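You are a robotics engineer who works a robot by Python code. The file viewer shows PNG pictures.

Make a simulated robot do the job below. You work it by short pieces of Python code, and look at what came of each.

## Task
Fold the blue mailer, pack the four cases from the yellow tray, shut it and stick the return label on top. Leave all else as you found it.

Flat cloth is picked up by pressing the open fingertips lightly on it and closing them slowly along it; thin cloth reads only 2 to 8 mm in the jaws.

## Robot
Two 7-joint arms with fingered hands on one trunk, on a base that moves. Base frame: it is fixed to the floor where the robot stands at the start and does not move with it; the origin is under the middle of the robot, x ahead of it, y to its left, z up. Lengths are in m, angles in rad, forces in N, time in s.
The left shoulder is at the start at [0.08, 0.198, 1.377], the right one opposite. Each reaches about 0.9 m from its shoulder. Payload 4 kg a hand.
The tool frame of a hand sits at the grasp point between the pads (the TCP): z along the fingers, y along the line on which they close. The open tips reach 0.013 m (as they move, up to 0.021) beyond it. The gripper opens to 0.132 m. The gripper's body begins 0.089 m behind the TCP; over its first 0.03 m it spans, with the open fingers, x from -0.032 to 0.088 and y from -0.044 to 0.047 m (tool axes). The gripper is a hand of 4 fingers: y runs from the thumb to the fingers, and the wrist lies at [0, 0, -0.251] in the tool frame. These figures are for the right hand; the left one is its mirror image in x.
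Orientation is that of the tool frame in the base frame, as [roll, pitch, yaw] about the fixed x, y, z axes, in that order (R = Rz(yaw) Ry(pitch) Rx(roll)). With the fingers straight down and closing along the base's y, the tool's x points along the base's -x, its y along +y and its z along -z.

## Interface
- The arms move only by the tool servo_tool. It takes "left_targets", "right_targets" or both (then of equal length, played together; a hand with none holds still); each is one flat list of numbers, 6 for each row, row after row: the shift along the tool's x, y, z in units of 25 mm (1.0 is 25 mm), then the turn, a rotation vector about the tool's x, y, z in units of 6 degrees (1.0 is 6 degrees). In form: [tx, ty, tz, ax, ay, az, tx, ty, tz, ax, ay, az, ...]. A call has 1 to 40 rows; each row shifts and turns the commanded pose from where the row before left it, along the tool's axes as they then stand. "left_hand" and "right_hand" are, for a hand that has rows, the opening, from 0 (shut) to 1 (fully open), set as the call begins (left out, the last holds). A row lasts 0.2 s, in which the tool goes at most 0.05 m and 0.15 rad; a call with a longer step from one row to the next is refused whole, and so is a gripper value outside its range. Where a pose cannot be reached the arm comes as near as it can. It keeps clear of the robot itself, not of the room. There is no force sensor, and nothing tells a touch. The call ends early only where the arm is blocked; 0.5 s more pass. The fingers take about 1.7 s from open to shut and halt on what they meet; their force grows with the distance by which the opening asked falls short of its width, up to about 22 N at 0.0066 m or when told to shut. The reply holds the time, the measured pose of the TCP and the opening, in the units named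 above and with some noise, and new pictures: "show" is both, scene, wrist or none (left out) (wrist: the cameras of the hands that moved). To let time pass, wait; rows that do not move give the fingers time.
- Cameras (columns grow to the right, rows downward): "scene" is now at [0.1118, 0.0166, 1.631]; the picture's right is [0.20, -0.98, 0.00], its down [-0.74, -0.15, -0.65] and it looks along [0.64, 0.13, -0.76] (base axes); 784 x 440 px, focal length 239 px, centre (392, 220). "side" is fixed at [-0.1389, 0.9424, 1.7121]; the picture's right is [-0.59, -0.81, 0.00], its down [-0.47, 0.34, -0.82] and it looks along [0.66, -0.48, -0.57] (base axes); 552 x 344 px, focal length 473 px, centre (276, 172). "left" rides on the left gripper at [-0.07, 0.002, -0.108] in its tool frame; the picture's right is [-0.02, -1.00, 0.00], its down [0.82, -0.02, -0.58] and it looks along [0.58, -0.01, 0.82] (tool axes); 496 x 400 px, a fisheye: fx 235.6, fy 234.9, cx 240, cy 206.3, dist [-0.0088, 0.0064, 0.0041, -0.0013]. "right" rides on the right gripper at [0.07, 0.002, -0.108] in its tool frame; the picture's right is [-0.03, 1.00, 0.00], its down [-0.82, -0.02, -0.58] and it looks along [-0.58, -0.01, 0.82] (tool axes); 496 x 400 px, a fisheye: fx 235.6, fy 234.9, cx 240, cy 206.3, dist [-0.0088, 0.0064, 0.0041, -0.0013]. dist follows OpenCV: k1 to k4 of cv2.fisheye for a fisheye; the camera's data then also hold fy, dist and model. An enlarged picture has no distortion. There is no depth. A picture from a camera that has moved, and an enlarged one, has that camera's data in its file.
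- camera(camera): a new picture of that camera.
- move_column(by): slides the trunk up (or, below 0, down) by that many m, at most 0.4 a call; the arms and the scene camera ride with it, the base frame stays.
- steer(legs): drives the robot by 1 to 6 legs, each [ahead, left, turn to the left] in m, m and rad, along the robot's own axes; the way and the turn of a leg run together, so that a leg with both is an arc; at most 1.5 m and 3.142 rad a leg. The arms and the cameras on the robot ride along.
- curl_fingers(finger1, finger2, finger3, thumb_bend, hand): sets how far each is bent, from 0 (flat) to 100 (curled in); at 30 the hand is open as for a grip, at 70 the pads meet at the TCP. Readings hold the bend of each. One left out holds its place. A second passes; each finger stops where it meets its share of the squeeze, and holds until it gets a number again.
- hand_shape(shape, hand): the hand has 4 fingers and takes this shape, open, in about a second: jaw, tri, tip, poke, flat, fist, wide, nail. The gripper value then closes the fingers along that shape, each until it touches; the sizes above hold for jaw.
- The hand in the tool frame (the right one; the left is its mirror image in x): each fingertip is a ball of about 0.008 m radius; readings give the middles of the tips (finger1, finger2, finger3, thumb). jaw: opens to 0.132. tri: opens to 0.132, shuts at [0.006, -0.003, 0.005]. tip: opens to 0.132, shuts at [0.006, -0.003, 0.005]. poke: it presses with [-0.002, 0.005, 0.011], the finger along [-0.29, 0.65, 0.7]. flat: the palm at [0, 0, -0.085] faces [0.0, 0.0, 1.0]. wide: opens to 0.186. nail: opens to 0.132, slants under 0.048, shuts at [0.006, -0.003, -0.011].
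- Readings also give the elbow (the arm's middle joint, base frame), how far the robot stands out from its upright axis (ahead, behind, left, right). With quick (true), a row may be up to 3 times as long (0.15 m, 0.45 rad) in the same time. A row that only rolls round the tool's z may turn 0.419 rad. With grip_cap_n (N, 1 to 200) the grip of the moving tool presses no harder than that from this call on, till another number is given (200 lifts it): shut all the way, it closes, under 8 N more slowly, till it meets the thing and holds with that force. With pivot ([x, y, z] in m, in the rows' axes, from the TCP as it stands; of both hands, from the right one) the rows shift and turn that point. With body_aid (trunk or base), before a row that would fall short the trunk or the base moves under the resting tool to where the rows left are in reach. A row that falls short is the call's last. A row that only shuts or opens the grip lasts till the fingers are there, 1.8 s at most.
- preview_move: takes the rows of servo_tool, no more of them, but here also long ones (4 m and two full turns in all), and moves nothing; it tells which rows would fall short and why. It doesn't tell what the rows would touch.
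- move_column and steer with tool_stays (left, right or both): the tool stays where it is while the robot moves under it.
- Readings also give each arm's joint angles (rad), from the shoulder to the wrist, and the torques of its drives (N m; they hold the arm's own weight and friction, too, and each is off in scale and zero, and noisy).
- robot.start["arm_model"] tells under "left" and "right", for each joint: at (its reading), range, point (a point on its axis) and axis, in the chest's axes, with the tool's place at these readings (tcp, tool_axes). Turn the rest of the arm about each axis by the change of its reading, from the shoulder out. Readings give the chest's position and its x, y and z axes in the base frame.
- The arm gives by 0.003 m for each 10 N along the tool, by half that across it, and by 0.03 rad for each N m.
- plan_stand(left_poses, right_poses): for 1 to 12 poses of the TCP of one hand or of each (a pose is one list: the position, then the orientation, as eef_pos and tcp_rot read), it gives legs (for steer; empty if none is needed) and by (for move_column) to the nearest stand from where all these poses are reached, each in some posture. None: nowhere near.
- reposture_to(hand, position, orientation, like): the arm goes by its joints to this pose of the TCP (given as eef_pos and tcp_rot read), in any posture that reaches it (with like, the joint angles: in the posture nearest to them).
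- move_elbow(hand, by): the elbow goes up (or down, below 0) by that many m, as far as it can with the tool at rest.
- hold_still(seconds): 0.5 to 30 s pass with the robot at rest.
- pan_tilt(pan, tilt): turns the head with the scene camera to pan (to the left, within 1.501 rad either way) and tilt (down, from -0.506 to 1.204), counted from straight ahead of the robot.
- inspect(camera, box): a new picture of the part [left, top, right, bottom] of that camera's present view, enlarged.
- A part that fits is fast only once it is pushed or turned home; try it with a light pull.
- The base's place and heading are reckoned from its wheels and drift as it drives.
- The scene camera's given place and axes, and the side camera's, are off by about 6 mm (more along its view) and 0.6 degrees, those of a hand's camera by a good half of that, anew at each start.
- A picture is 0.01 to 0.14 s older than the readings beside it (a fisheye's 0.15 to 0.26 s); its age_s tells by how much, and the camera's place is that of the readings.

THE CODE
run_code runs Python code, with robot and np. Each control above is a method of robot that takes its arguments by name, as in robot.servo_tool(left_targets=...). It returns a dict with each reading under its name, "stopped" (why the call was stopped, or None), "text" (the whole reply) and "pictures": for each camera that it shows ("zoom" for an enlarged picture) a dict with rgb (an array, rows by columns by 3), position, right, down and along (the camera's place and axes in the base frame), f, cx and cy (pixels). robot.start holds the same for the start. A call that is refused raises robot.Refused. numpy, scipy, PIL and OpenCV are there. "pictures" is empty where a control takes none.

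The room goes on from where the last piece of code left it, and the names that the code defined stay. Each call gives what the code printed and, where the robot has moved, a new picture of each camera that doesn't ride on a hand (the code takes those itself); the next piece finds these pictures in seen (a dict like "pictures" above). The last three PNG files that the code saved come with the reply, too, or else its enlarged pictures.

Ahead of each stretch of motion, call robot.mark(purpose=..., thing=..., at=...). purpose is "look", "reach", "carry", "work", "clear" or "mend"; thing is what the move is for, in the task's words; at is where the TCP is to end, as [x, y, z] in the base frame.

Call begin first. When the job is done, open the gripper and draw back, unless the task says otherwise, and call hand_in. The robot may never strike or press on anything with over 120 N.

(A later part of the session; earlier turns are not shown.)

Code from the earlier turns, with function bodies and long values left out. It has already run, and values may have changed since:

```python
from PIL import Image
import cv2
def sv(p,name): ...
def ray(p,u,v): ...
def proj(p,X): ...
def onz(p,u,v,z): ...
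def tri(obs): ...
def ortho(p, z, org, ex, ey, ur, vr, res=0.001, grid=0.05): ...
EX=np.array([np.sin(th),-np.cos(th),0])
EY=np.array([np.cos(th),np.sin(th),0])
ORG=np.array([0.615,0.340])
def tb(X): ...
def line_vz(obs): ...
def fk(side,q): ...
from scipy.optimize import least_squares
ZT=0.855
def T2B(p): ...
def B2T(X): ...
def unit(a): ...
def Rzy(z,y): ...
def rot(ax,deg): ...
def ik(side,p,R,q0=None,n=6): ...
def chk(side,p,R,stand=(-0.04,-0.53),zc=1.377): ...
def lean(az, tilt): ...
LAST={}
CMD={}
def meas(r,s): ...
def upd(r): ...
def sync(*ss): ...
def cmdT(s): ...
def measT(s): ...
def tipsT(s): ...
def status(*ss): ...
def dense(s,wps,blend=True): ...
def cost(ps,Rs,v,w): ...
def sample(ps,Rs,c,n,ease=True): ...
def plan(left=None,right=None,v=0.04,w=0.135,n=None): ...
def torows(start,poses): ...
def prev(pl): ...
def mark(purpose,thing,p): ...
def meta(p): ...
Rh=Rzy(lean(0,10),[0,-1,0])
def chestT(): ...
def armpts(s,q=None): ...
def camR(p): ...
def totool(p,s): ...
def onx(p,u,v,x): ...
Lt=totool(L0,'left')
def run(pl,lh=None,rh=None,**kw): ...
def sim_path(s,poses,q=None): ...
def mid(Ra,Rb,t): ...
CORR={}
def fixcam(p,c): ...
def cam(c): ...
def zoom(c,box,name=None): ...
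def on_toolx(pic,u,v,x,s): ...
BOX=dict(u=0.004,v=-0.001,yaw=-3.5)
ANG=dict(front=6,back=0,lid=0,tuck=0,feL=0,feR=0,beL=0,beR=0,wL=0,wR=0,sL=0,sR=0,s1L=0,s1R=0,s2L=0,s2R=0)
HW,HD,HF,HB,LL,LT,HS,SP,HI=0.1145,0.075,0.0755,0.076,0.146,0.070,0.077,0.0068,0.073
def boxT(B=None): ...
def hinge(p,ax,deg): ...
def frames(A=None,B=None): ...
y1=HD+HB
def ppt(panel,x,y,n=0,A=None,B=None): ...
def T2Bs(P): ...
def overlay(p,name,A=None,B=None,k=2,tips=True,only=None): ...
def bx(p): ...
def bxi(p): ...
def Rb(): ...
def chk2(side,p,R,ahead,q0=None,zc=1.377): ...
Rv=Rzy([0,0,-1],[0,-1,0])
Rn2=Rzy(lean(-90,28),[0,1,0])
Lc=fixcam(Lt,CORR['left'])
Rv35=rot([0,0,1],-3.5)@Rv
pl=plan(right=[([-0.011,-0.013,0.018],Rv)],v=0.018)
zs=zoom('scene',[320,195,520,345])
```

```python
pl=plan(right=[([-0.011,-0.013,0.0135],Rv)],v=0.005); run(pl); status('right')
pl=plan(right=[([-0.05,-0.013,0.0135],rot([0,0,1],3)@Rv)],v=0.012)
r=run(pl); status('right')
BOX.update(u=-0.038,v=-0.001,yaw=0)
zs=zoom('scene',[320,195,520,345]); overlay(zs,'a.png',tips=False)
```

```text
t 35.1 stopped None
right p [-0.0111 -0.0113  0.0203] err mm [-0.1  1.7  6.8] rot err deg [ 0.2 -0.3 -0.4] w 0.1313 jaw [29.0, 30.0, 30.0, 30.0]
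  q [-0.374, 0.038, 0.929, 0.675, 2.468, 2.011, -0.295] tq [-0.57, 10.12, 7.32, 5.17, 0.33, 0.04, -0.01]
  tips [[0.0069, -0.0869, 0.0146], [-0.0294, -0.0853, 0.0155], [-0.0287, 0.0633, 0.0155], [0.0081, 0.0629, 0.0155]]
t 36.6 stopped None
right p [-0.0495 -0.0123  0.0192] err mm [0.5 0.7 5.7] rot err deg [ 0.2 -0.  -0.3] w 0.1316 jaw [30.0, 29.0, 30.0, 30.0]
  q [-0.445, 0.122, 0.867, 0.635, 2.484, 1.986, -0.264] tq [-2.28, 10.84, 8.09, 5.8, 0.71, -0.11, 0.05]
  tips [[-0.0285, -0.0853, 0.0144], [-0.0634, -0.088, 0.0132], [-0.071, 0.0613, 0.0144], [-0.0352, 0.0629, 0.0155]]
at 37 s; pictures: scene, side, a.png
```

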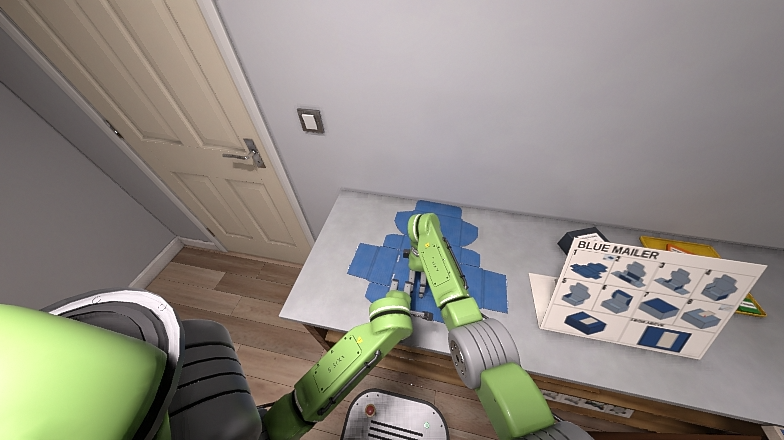

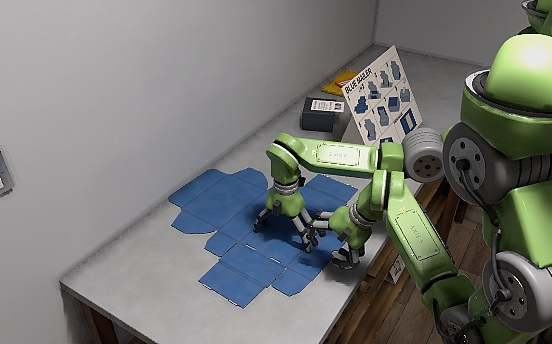

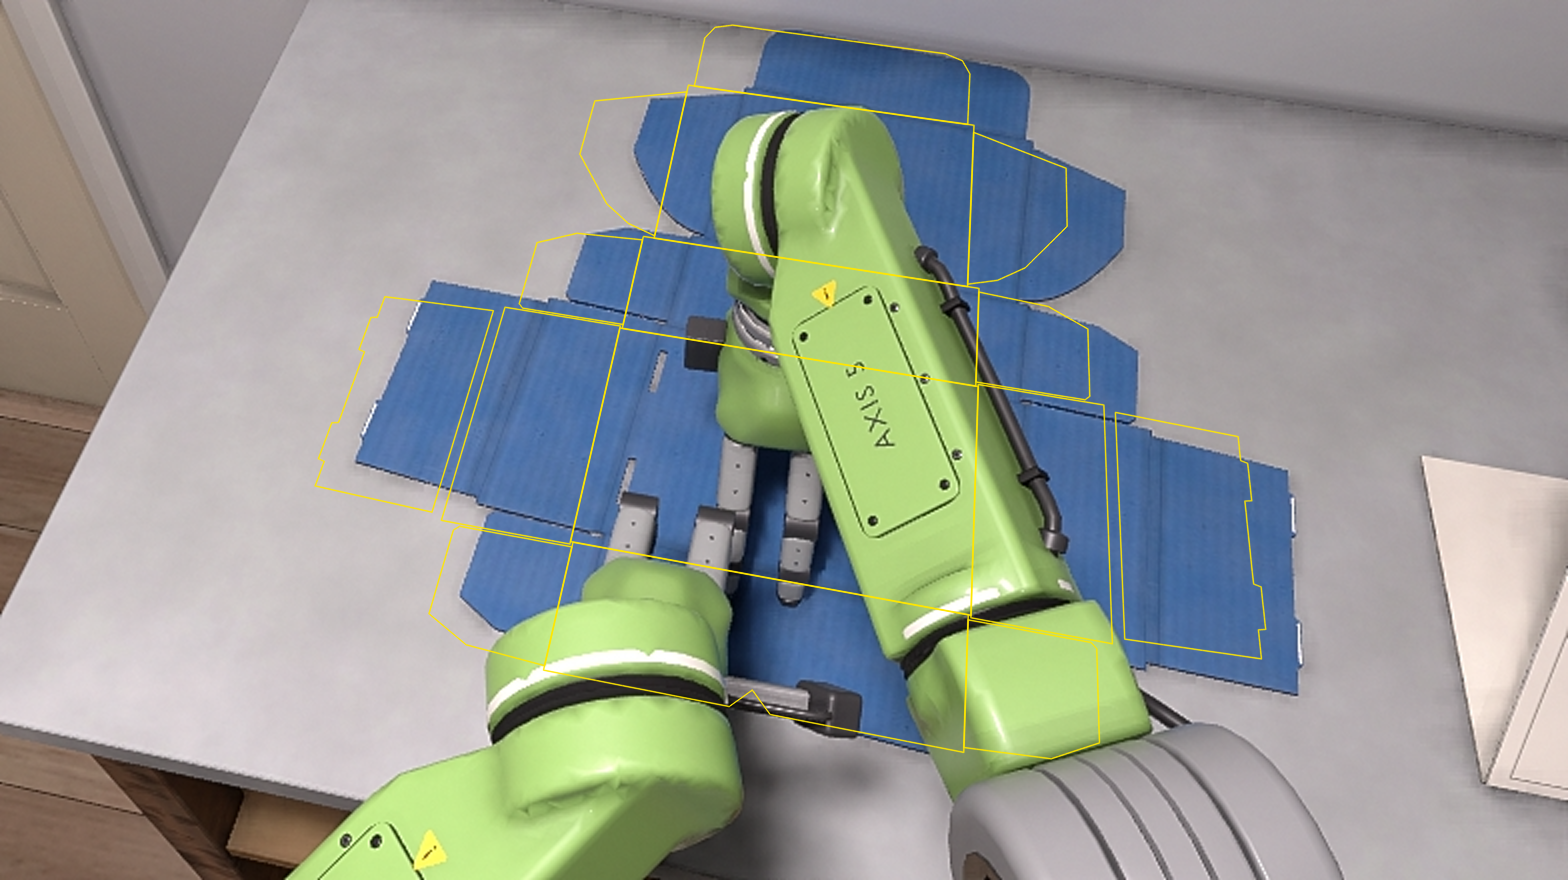

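```python
def fit(obs,free,apply=True):
    # obs: (pic,px,py,panel,x,y)
    def unpack(x):
        B=dict(BOX);A={}
        for k,val in zip(free,x):
            if k in('u','v'): B[k]=val/1000
            elif k=='yaw': B[k]=val
            else: A[k]=val
        return A,B
    def f(x):
        A,B=unpack(x); F=frames(A,B); o=[]
        for p,px,py,pn,a,b in obs:
            X=T2B((F[pn]@[a,b,0,1])[:3]); o+=list((proj(p,X)-[px,py])/p['f']*((X-p['position'])@p['along'])*1000)
        return np.array(o)
    x0=[BOX[k]*1000 if k in('u','v') else BOX[k] if k=='yaw' else ANG[k] for k in free]
    r=least_squares(f,x0); A,B=unpack(r.x)
    if apply: BOX.update(B); ANG.update(A)
    print(dict(zip(free,r.x.round(1).tolist())),'res mm',r.fun.round(1))
XE=HW+HS+SP+HI
fit([(zs,432/2,281/2,'s2L',-XE,.0695),(zs,357/2,462/2,'s2L',-XE,-.0695),(zs,1288/2,470/2,'s2R',XE,.0695),(zs,1297/2,694/2,'s2R',XE,-.0695),(zs,1125/2,191/2,'wR',.171,y1+.117),(zs,650/2,99/2,'wL',-.171,y1+.117)],['u','v','yaw'])
zd=zoom('side',[160,150,380,320],'a.png')
A_=np.array([0.189,0.0825,0]);B_=np.array([0.177,0.230,0]); yd=unit(A_-B_); Rp=Rzy([0,0,-1],yd); cen=(A_+B_)/2+0.018*Rp[:,0]
print(cen,Rp)
c,Rc=chestT()
for dz in(0,-0.03,-0.06):
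    P=bx(cen+[0.005,0.005,0.012]); print(dz,P,ik('right',Rc.T@(P-c-[0,0,dz]),Rc.T@Rb()@Rp,LAST['right_joint angles'],n=1))
    print(chk2('left',[-0.08,-0.14,0.0],Rn2,0.48,zc=1.377+dz),chk2('left',[-0.175,0.25,0.02],Rzy(lean(225,45),[1,1,0]),0.48,zc=1.377+dz))
```

```text
{'u': -15.1, 'v': -0.8, 'yaw': -3.8} res mm [ 0.7 -0.1 -1.4  1.  -0.7 -0.1  0.8  1.3 -0.4 -1.6  1.  -1.1]
[0.2009 0.1577 0.    ] [[ 0.9967  0.0811  0.    ]
 [ 0.0811 -0.9967  0.    ]
 [ 0.      0.     -1.    ]]
0 [0.2011 0.148  0.02  ] (np.float64(0.004401663489206351), array([ 0.0657,  1.1788, -0.2106,  0.3287,  2.696 ,  1.5234, -0.5311]))
(0.0, array([-0.68, -0.86,  0.68,  1.8 ,  0.11, -1.48,  1.16])) (0.0, array([ 0.19,  0.67,  0.05,  0.67,  1.09, -1.21, -0.93]))
-0.03 [0.2011 0.148  0.02  ] (np.float64(7.661638327225045e-07), array([ 0.0657,  1.036 ,  0.0544,  0.3119,  2.6313,  1.682 , -0.5958]))
(0.0, array([-0.68, -0.86,  0.68,  1.9 ,  0.17, -1.61,  1.17])) (0.0, array([ 0.19,  0.59,  0.14,  0.77,  1.08, -1.32, -0.8 ]))
-0.06 [0.2011 0.148  0.02  ] (np.float64(3.3632888858025e-07), array([ 0.0657,  0.9207,  0.2699,  0.3097,  2.5723,  1.8139, -0.6549]))
(0.0, array([-0.68, -0.89,  0.74,  1.96,  0.22, -1.71,  1.19])) (0.0, array([ 0.19,  0.55,  0.22,  0.84,  1.09, -1.41, -0.7 ]))
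at 37 s; pictures: a.png
```

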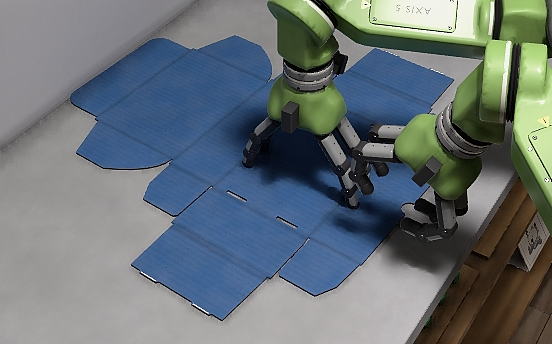

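```python
def column(by,**kw):
    z0=LAST['chest position'][2]; r=upd(robot.move_column(by=by,**kw))
    if not kw.get('tool_stays'):
        for s in CMD: CMD[s]=(CMD[s][0]+[0,0,by],CMD[s][1])
    return r
Pp=bx(cen+[0.006,0.006,0]); Qp=Rb()@Rp
mark('mend','blue mailer',[Pp[0],Pp[1],0.017])
pl=plan(right=[([-0.04,-0.01,0.04],Rv),([Pp[0]-0.005,Pp[1]-0.012,0.075],Qp)],v=0.035); print(prev(pl)[:60])
run(pl); column(-0.035); status()
zr=zoom('right',[40,20,440,340]); overlay(zr,'a.png')
```

```text
every row is in reach
right fingertips at the last pose, as 
t 40.2 stopped None
left p [-0.0887 -0.1501  0.0372] err mm [ 1.3 -0.1  2.2] rot err deg [ 0.2 -0.1 -0.2] w 0.0419 nail [60.0, 60.0, 60.0, 43.0]
  q [-0.675, -0.754, 0.82, 1.817, 0.258, -1.796, 1.203] tq [-0.05, 0.15, 6.87, 6.6, -0.48, 0.13, -0.14]
  tips [[-0.0705, -0.1293, 0.0613], [-0.1067, -0.1283, 0.0609], [-0.107, -0.1818, 0.033], [-0.0709, -0.1816, 0.033]]
right p [0.1986 0.135  0.0412] err mm [ 1.4 -1.9  1.2] rot err deg [ 0.  -0.2 -0.3] w 0.1316 jaw [29.0, 30.0, 30.0, 30.0]
  q [0.063, 0.752, 0.478, 0.304, 2.552, 1.855, -0.665] tq [-0.41, 20.56, 11.96, 7.95, 0.01, -0.08, 0.03]
  tips [[0.2172, 0.0609, 0.0356], [0.1811, 0.0612, 0.0352], [0.1798, 0.2084, 0.0354], [0.2169, 0.2087, 0.0368]]
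at 40 s; pictures: scene, side, a.png
```

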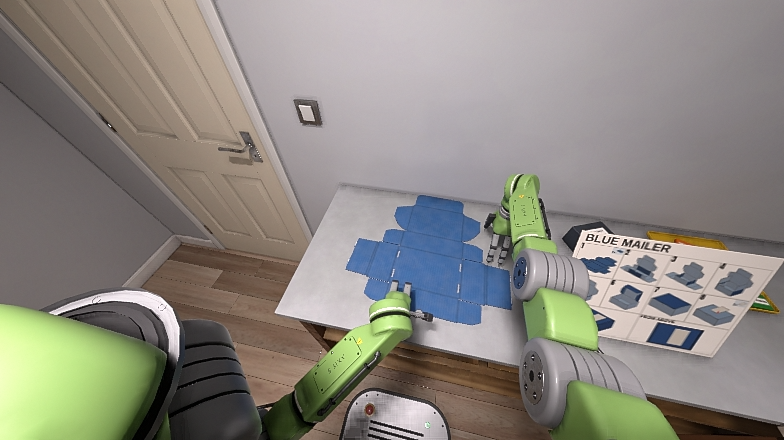

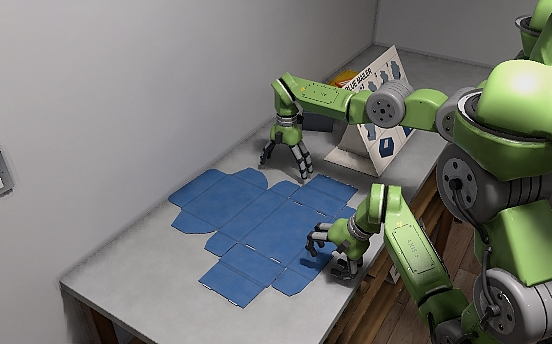

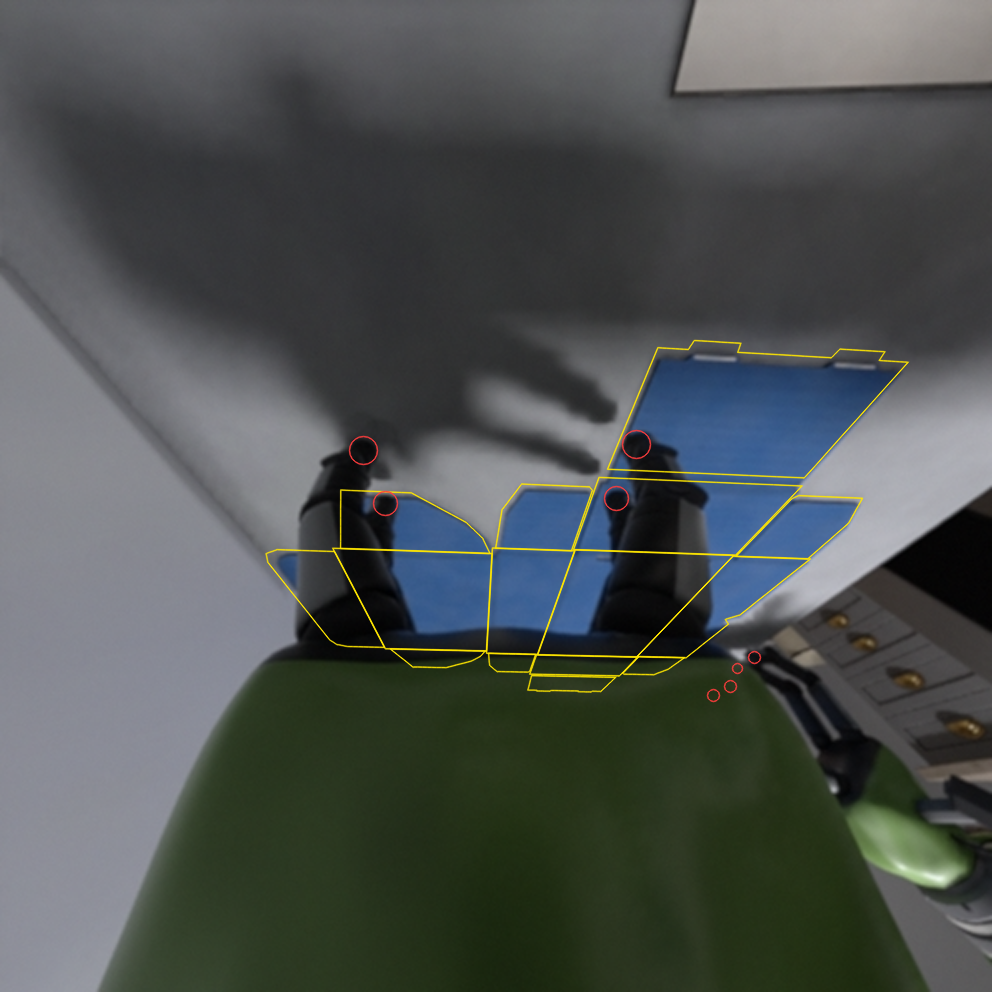

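```python
BOX.update(u=-0.018,v=-0.002)
Pc=bx(cen)
end=np.array([-0.093,-0.052,0])+cen
mark('carry','blue mailer',[end[0]-0.23,end[1]-0.128,0.0155])
pl=plan(right=[([Pp[0]-0.001,Pp[1],0.028],Qp),([Pp[0]-0.001,Pp[1],0.0155],Qp),([Pc[0],Pc[1],0.0155],Qp),([end[0],end[1],0.0155],Rp)],v=0.012)
print(prev(pl)[:60]); run(pl); status('right')
BOX.update(u=-0.091,v=-0.051,yaw=0)
zs=zoom('scene',[310,195,510,345]); overlay(zs,'a.png',tips=False)
```

```text
every row is in reach
right fingertips at the last pose, as 
t 43.1 stopped None
right p [0.1083 0.1047 0.018 ] err mm [ 0.4 -1.   2.5] rot err deg [ 0.1 -0.2 -0.3] w 0.1314 jaw [30.0, 30.0, 30.0, 30.0]
  q [-0.094, 0.55, 0.539, 0.517, 2.501, 1.953, -0.625] tq [-1.18, 17.33, 10.19, 7.17, 0.26, 0.27, 0.04]
  tips [[0.1316, 0.0319, 0.0126], [0.0959, 0.0294, 0.0132], [0.0841, 0.1775, 0.0129], [0.1217, 0.1794, 0.0137]]
at 43 s; pictures: scene, side, a.png
```

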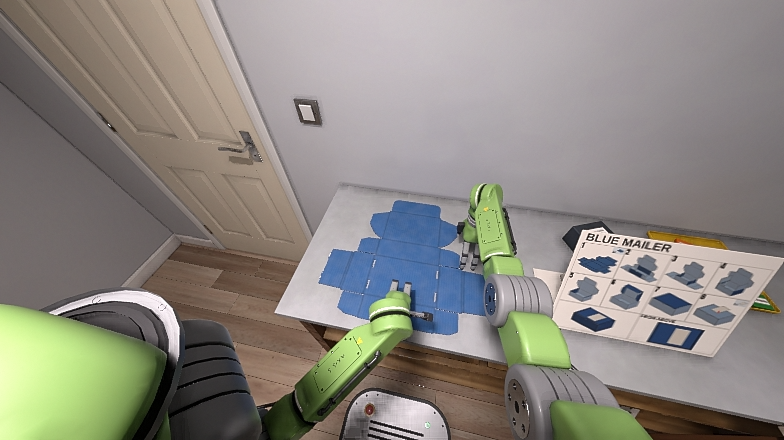

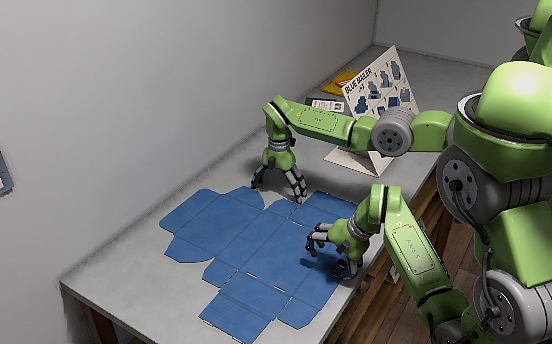

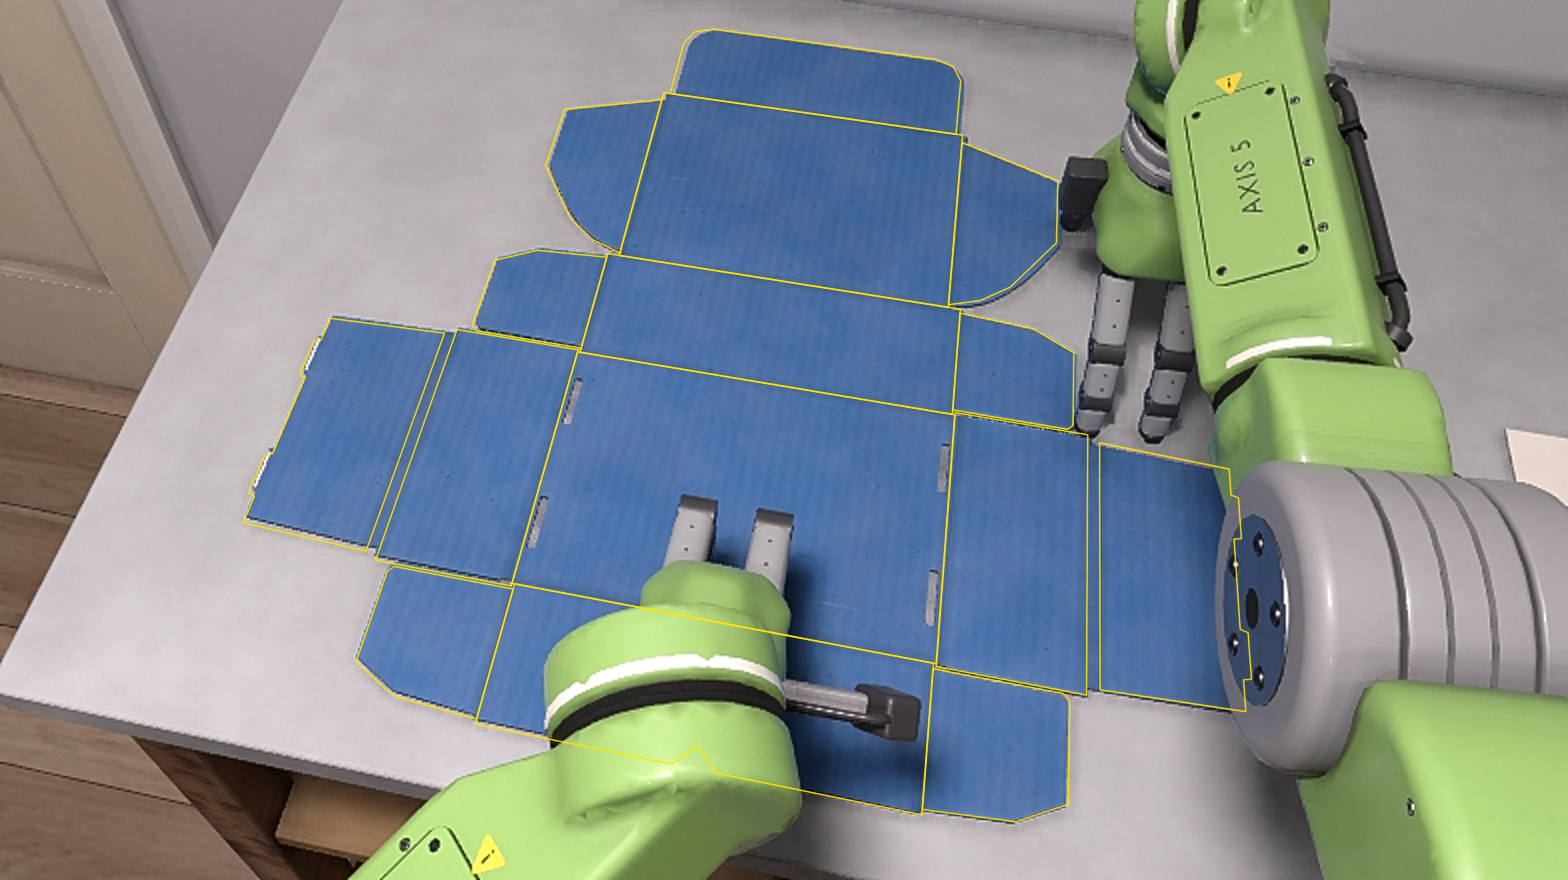

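```python
def steer(legs,**kw):
    x0,y0,h0=LAST['robot x, y, heading']; r=upd(robot.steer(legs=[[float(a) for a in l] for l in legs],**kw)); x1,y1_,h1=LAST['robot x, y, heading']
    Rz=rot([0,0,1],np.degrees(h1-h0)); stay=kw.get('tool_stays')
    for s in CMD:
        if stay in(s,'both'): continue
        CMD[s]=(Rz@(CMD[s][0]-[x0,y0,0])+[x1,y1_,0],Rz@CMD[s][1])
    print('robot',B2T([x1,y1_,ZT])[:2],np.degrees(h1)-21.5,r['stopped']); return r
r=steer([[-0.128,0.231,0]]); status()
BOX.update(u=-0.322,v=-0.179,yaw=0)
zs=zoom('scene',[310,195,510,345]); overlay(zs,'a.png',tips=False)
im=ortho(zs,ZT+0.0065,ORG,EX,EY,[-0.65,0.0],[-0.36,0.25],0.0006); Image.fromarray(im).save('b.png')
```

```text
robot [-0.269  -0.6565] -0.24326580064645853 None
t 48.5 stopped None
left p [-0.3192 -0.2759  0.0364] err mm [-1.  -2.5  1.4] rot err deg [ 0.1 -0.  -0.1] w 0.0419 nail [60.0, 60.0, 60.0, 43.0]
  q [-0.674, -0.754, 0.824, 1.817, 0.262, -1.801, 1.203] tq [0.65, 0.34, 7.11, 6.64, -0.25, 0.12, -0.18]
  tips [[-0.3011, -0.255, 0.0604], [-0.3373, -0.254, 0.0601], [-0.3375, -0.3076, 0.0322], [-0.3014, -0.3074, 0.0322]]
right p [-0.1213 -0.0193  0.0181] err mm [-1.1 -1.6  2.6] rot err deg [-0.  -0.1  0. ] w 0.131 jaw [30.0, 30.0, 30.0, 30.0]
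  q [-0.094, 0.552, 0.536, 0.515, 2.503, 1.953, -0.627] tq [-0.95, 17.57, 10.82, 7.08, -0.03, 0.1, 0.06]
  tips [[-0.0977, -0.092, 0.0129], [-0.1333, -0.0946, 0.0135], [-0.1459, 0.0534, 0.0128], [-0.1082, 0.0555, 0.0136]]
at 48 s; pictures: scene, side, a.png, b.png
```

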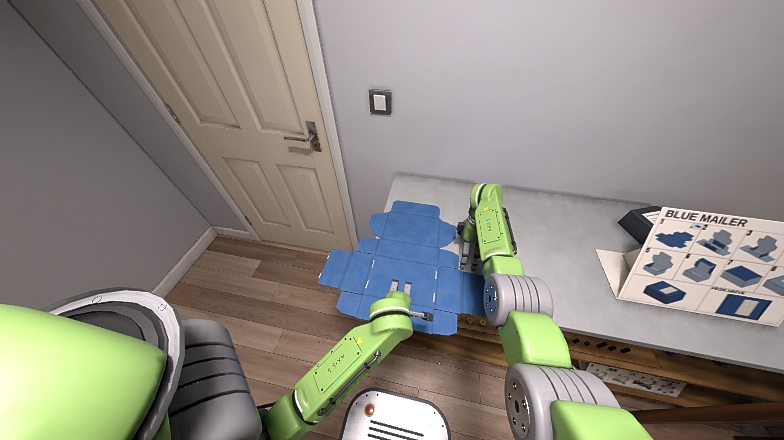

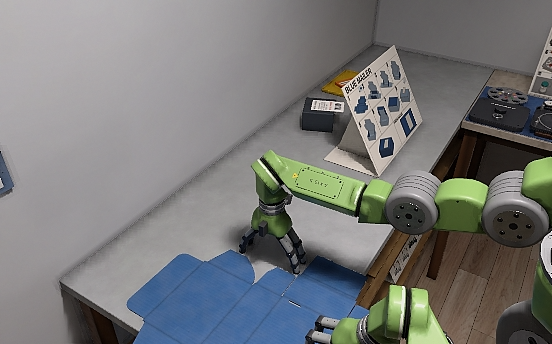

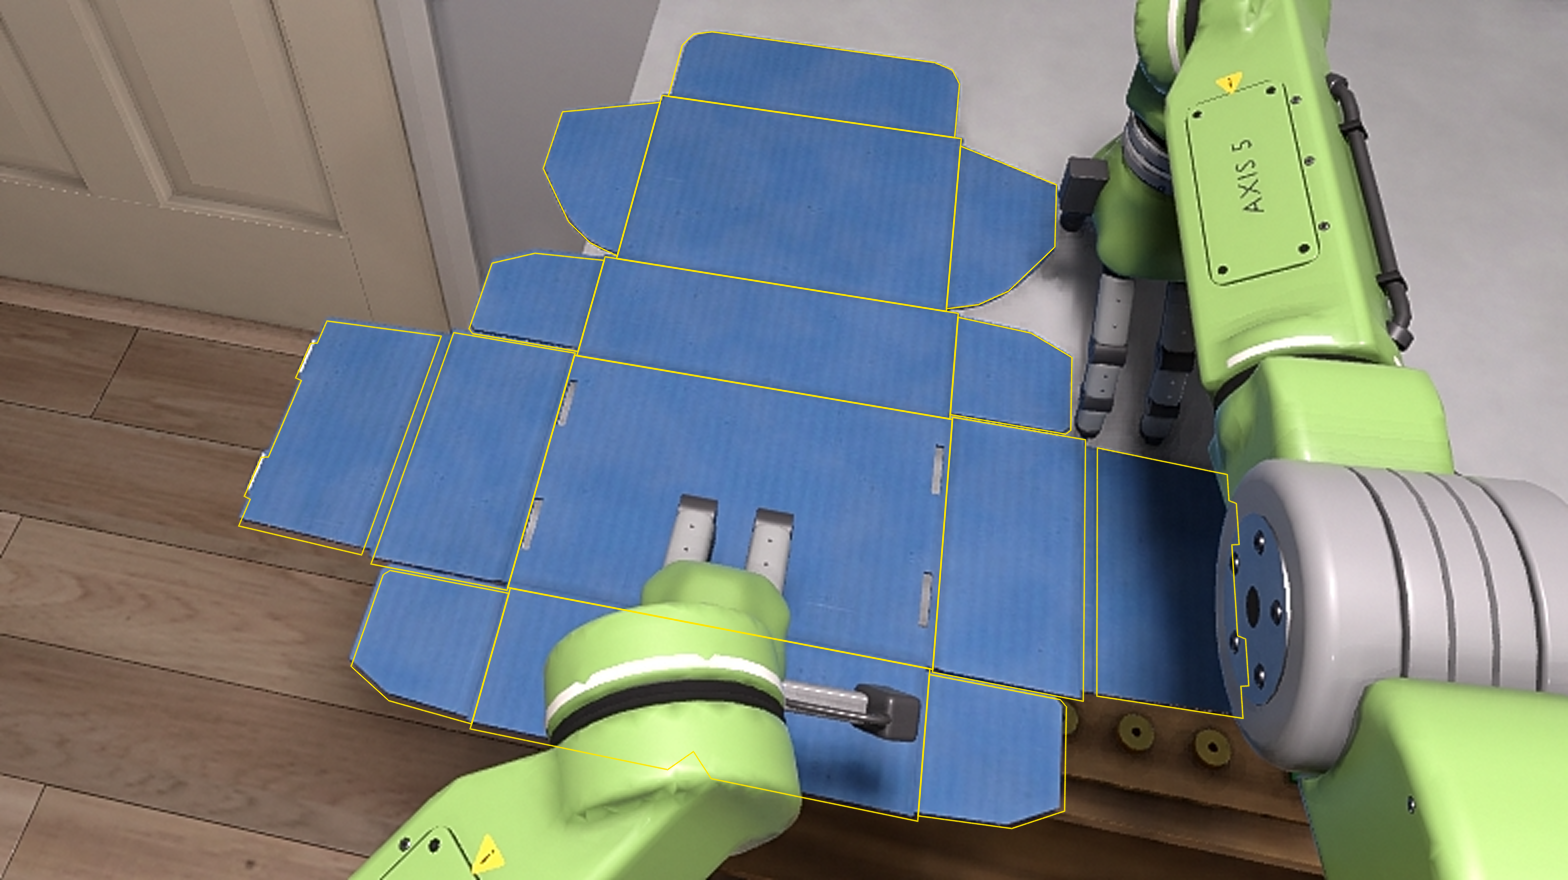

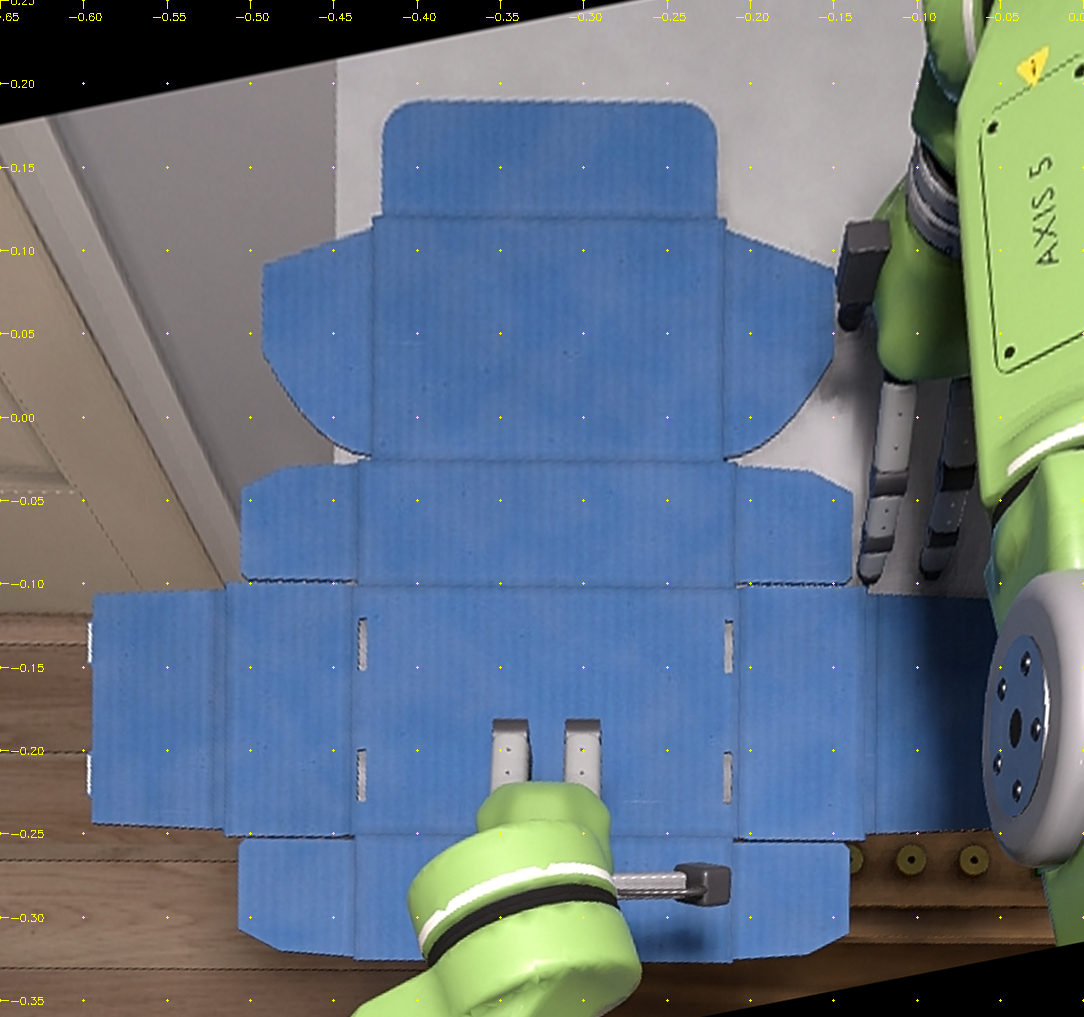

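```python
BOX.update(u=-0.3245,v=-0.178,yaw=-0.3)
HOOK=np.array([0,-0.0305,-0.0112])
def hookpose(ball_box,Qbox,h=None):
    Q=Rb()@Qbox; return (bx(ball_box)-Q@(HOOK if h is None else h),Q)
Q32=Rzy(lean(-90,32),[0,1,0])
Lw=[hookpose([-0.035,-0.168,0.018],Q32),hookpose([-0.04,-0.168,-0.0155],Q32),hookpose([-0.04,-0.135,-0.0155],Q32)]
p0,Q0=cmdT('right'); Ph=bx([0.025,0.035,0]); Ph[2]=0.017
Rw=[(p0+[0.004,0.002,0.025],Q0),(Ph+[0.03,0.01,0.03],Rh),(Ph+[0,0,0.02],Rh),(Ph,Rh)]
pl=plan(left=Lw,right=Rw,v=0.022)
print(sim_path('left',pl['left']).round(2)[::3]); print(prev(pl)[:60])
mark('reach','front wall and base of the blue mailer',Lw[-1][0])
run(pl,rh=0.0); status()
zl=zoom('left',[60,40,420,330]); overlay(zl,'a.png')
```

```text
[[ 0.   -0.67 -0.76  0.81  1.83  0.25 -1.79  1.2 ]
 [ 0.   -0.68 -0.81  0.69  1.98  0.2  -1.72  1.18]
 [ 0.   -0.68 -0.86  0.57  2.09  0.14 -1.63  1.16]
 [ 0.   -0.66 -0.85  0.53  2.03  0.1  -1.51  1.12]
 [ 0.   -0.56 -0.77  0.53  1.99  0.14 -1.52  1.02]]
every row is in reach
left fingertips at the last pose, as n
t 51.8 stopped None
left p [-0.3664 -0.283   0.    ] err mm [-1.4 -2.   0.8] rot err deg [ 0.1 -0.1 -0.1] w 0.0419 nail [60.0, 60.0, 60.0, 43.0]
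  q [-0.548, -0.845, 0.677, 1.904, 0.14, -1.492, 0.998] tq [0.09, -1.73, 5.65, 7.44, -0.46, 0.2, -0.09]
  tips [[-0.3482, -0.2639, 0.0254], [-0.3844, -0.2627, 0.0251], [-0.3848, -0.3143, -0.0064], [-0.3487, -0.3142, -0.0063]]
right p [-0.3001 -0.1449  0.0249] err mm [-0.8 -1.8  7.9] rot err deg [-0.2 -0.3 -0.2] w 0.047 jaw [54.0, 60.0, 60.0, 54.0]
  q [-0.41, 0.079, 0.841, 0.874, 2.559, 2.142, -0.302] tq [-1.08, 9.02, 5.8, 3.95, -0.17, -0.24, -0.09]
  tips [[-0.2835, -0.1797, 0.017], [-0.3186, -0.1689, 0.0227], [-0.318, -0.12, 0.0227], [-0.2825, -0.1099, 0.017]]
at 52 s; pictures: scene, side, a.png
```

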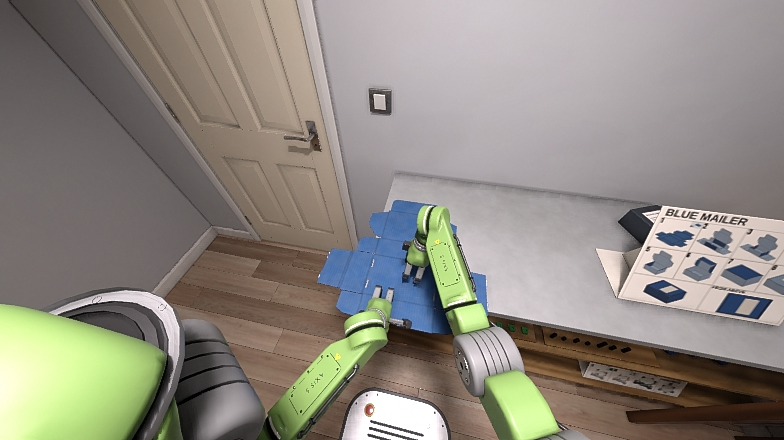

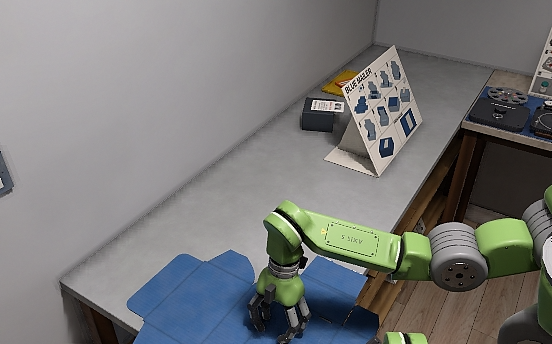

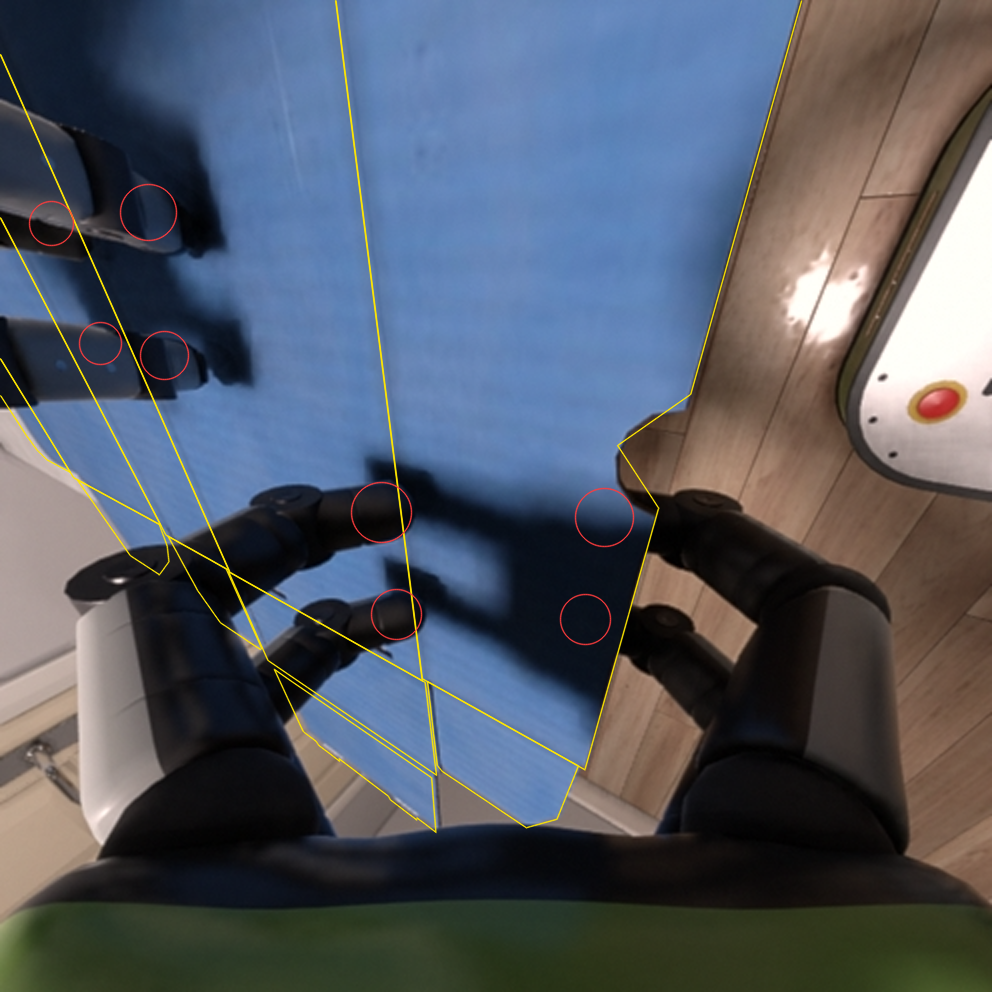

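```python
def frontball(a,r=0.060,n=-0.011,u=-0.04):
    t=np.radians(a); return [u,-HD-r*np.cos(t)+n*np.sin(t),r*np.sin(t)+n*np.cos(t)]
Lw=[hookpose(frontball(a),Rzy(lean(-90,32-10*min(1,a/60)),[0,1,0])) for a in np.linspace(0,110,12)]
pl=plan(left=Lw,v=0.012); print(prev(pl)[:60])
mark('work','front wall of the blue mailer',Lw[-1][0])
run(pl); status()
ANG['front']=110
zl=zoom('left',[60,40,420,330]); overlay(zl,'a.png')
zs=zoom('scene',[320,230,500,350]); overlay(zs,'b.png',tips=False,k=1)
```

```text
every row is in reach
left fingertips at the last pose, as n
t 54.5 stopped None
left p [-0.3651 -0.2128  0.071 ] err mm [-0.4 -2.7  1.8] rot err deg [ 0.1 -0.2  0. ] w 0.0434 nail [60.0, 60.0, 62.0, 44.0]
  q [-0.349, -0.618, 0.984, 1.648, 0.548, -2.025, 0.988] tq [0.59, 2.63, 9.99, 7.75, -0.46, 0.54, -0.12]
  tips [[-0.3469, -0.1896, 0.0928], [-0.3831, -0.1885, 0.0922], [-0.3828, -0.2438, 0.071], [-0.3473, -0.2448, 0.0713]]
right p [-0.3027 -0.1428  0.0254] err mm [-3.4  0.3  8.4] rot err deg [ 0.4 -0.4  0. ] w 0.0061 jaw [53.0, 70.0, 70.0, 70.0]
  q [-0.412, 0.077, 0.836, 0.871, 2.571, 2.112, -0.29] tq [-0.87, 5.95, 3.78, 3.07, 0.04, 0.9, 0.08]
  tips [[-0.2862, -0.1785, 0.0181], [-0.3215, -0.1505, 0.0221], [-0.3214, -0.1355, 0.0219], [-0.2858, -0.1338, 0.0171]]
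at 55 s; pictures: scene, side, a.png, b.png
```

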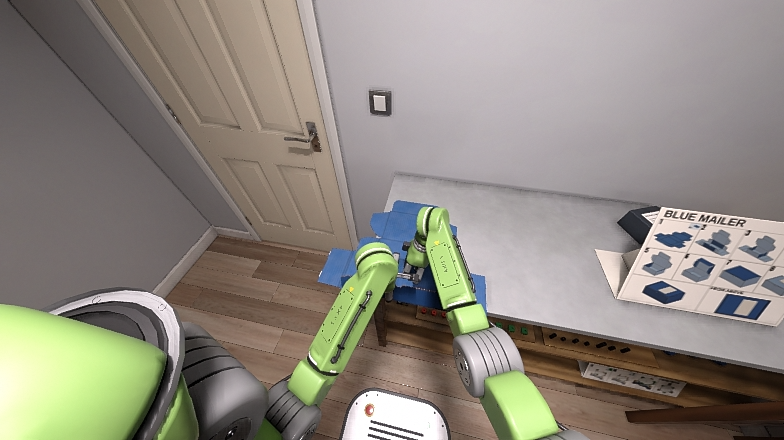

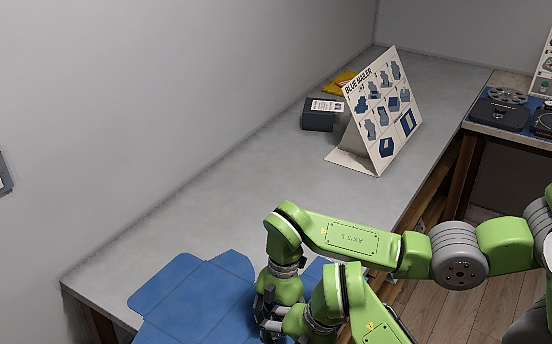

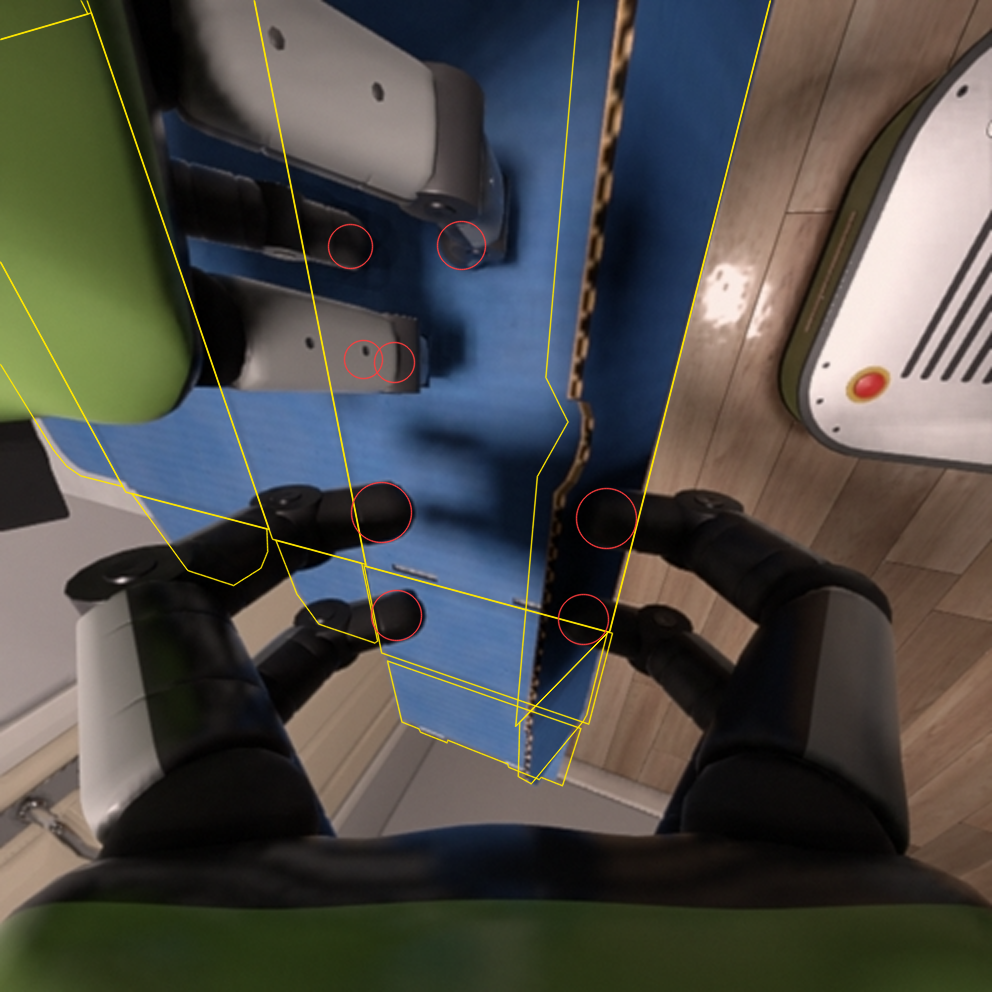

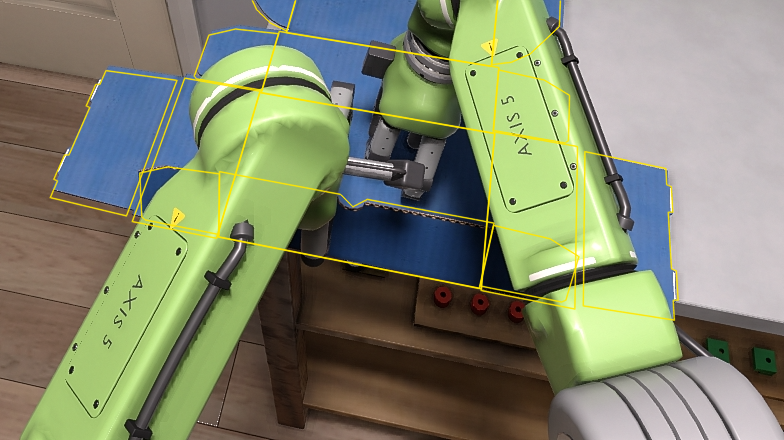

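```python
Q22=Rzy(lean(-90,22),[0,1,0])
fit([(zl,574/2,398/2,'front',.011,-HD-HF),(zl,558/2,497/2,'front',-.011,-HD-HF)],['front'])
pl=plan(left=[hookpose(frontball(90),Q22),hookpose(frontball(62,r=0.064),Q22)],v=0.015)
run(pl); status('left')
zl=zoom('left',[60,40,420,330],'a.png')
```

```text
{'front': 104.4} res mm [ 0.4 -3.4  1.1 -3.1]
t 56.2 stopped None
left p [-0.3656 -0.2603  0.0612] err mm [-0.7 -0.2  0.8] rot err deg [ 0.1 -0.1  0.1] w 0.0434 nail [60.0, 60.0, 60.0, 46.0]
  q [-0.421, -0.784, 0.963, 1.791, 0.494, -1.972, 1.033] tq [-0.08, -0.19, 7.68, 7.22, -0.19, 0.14, -0.08]
  tips [[-0.3475, -0.237, 0.0829], [-0.3837, -0.2361, 0.0825], [-0.3838, -0.2929, 0.0603], [-0.3472, -0.2921, 0.0595]]
at 56 s; pictures: scene, side, a.png
```

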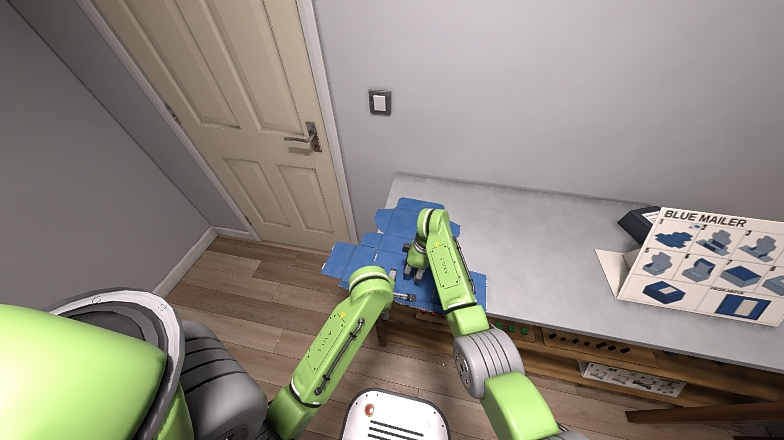

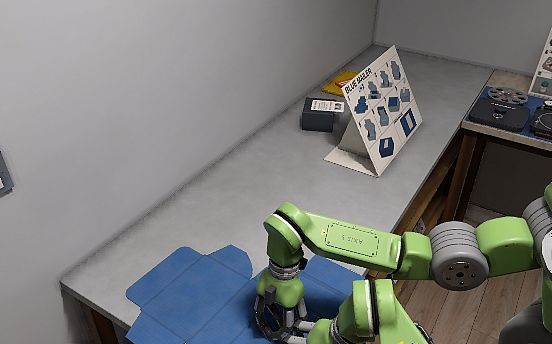

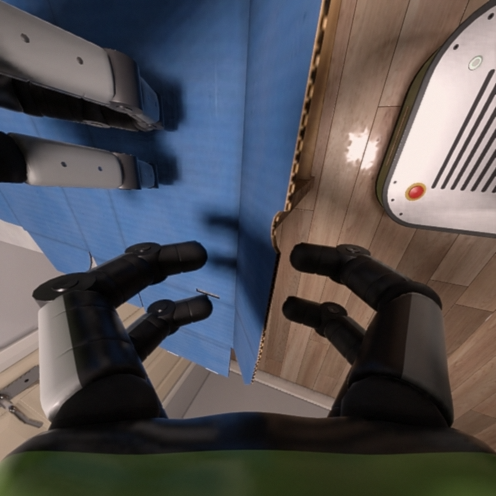

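```python
zs=zoom('scene',[310,190,510,345]); Image.fromarray(cv2.resize(zs['rgb'],None,fx=2,fy=2,interpolation=cv2.INTER_CUBIC)).save('a.png')
im=ortho(zs,ZT+0.0065,ORG,EX,EY,[-0.65,0.0],[-0.36,0.25],0.0006); Image.fromarray(im).save('b.png')
status('right'); zr=zoom('right',[40,20,440,340],'c.png')
```

```text
t 56.2 stopped None
right p [-0.3011 -0.1437  0.0209] err mm [-1.8 -0.6  3.9] rot err deg [-0.  -0.2 -0. ] w 0.0 jaw [67.0, 71.0, 71.0, 74.0]
  q [-0.412, 0.072, 0.829, 0.873, 2.58, 2.107, -0.286] tq [-0.73, 11.41, 9.06, 6.37, 0.02, 0.15, 0.01]
  tips [[-0.2836, -0.1597, 0.0178], [-0.3203, -0.1482, 0.0192], [-0.3188, -0.1389, 0.0189], [-0.2833, -0.149, 0.0191]]
at 56 s; pictures: a.png, b.png, c.png
```

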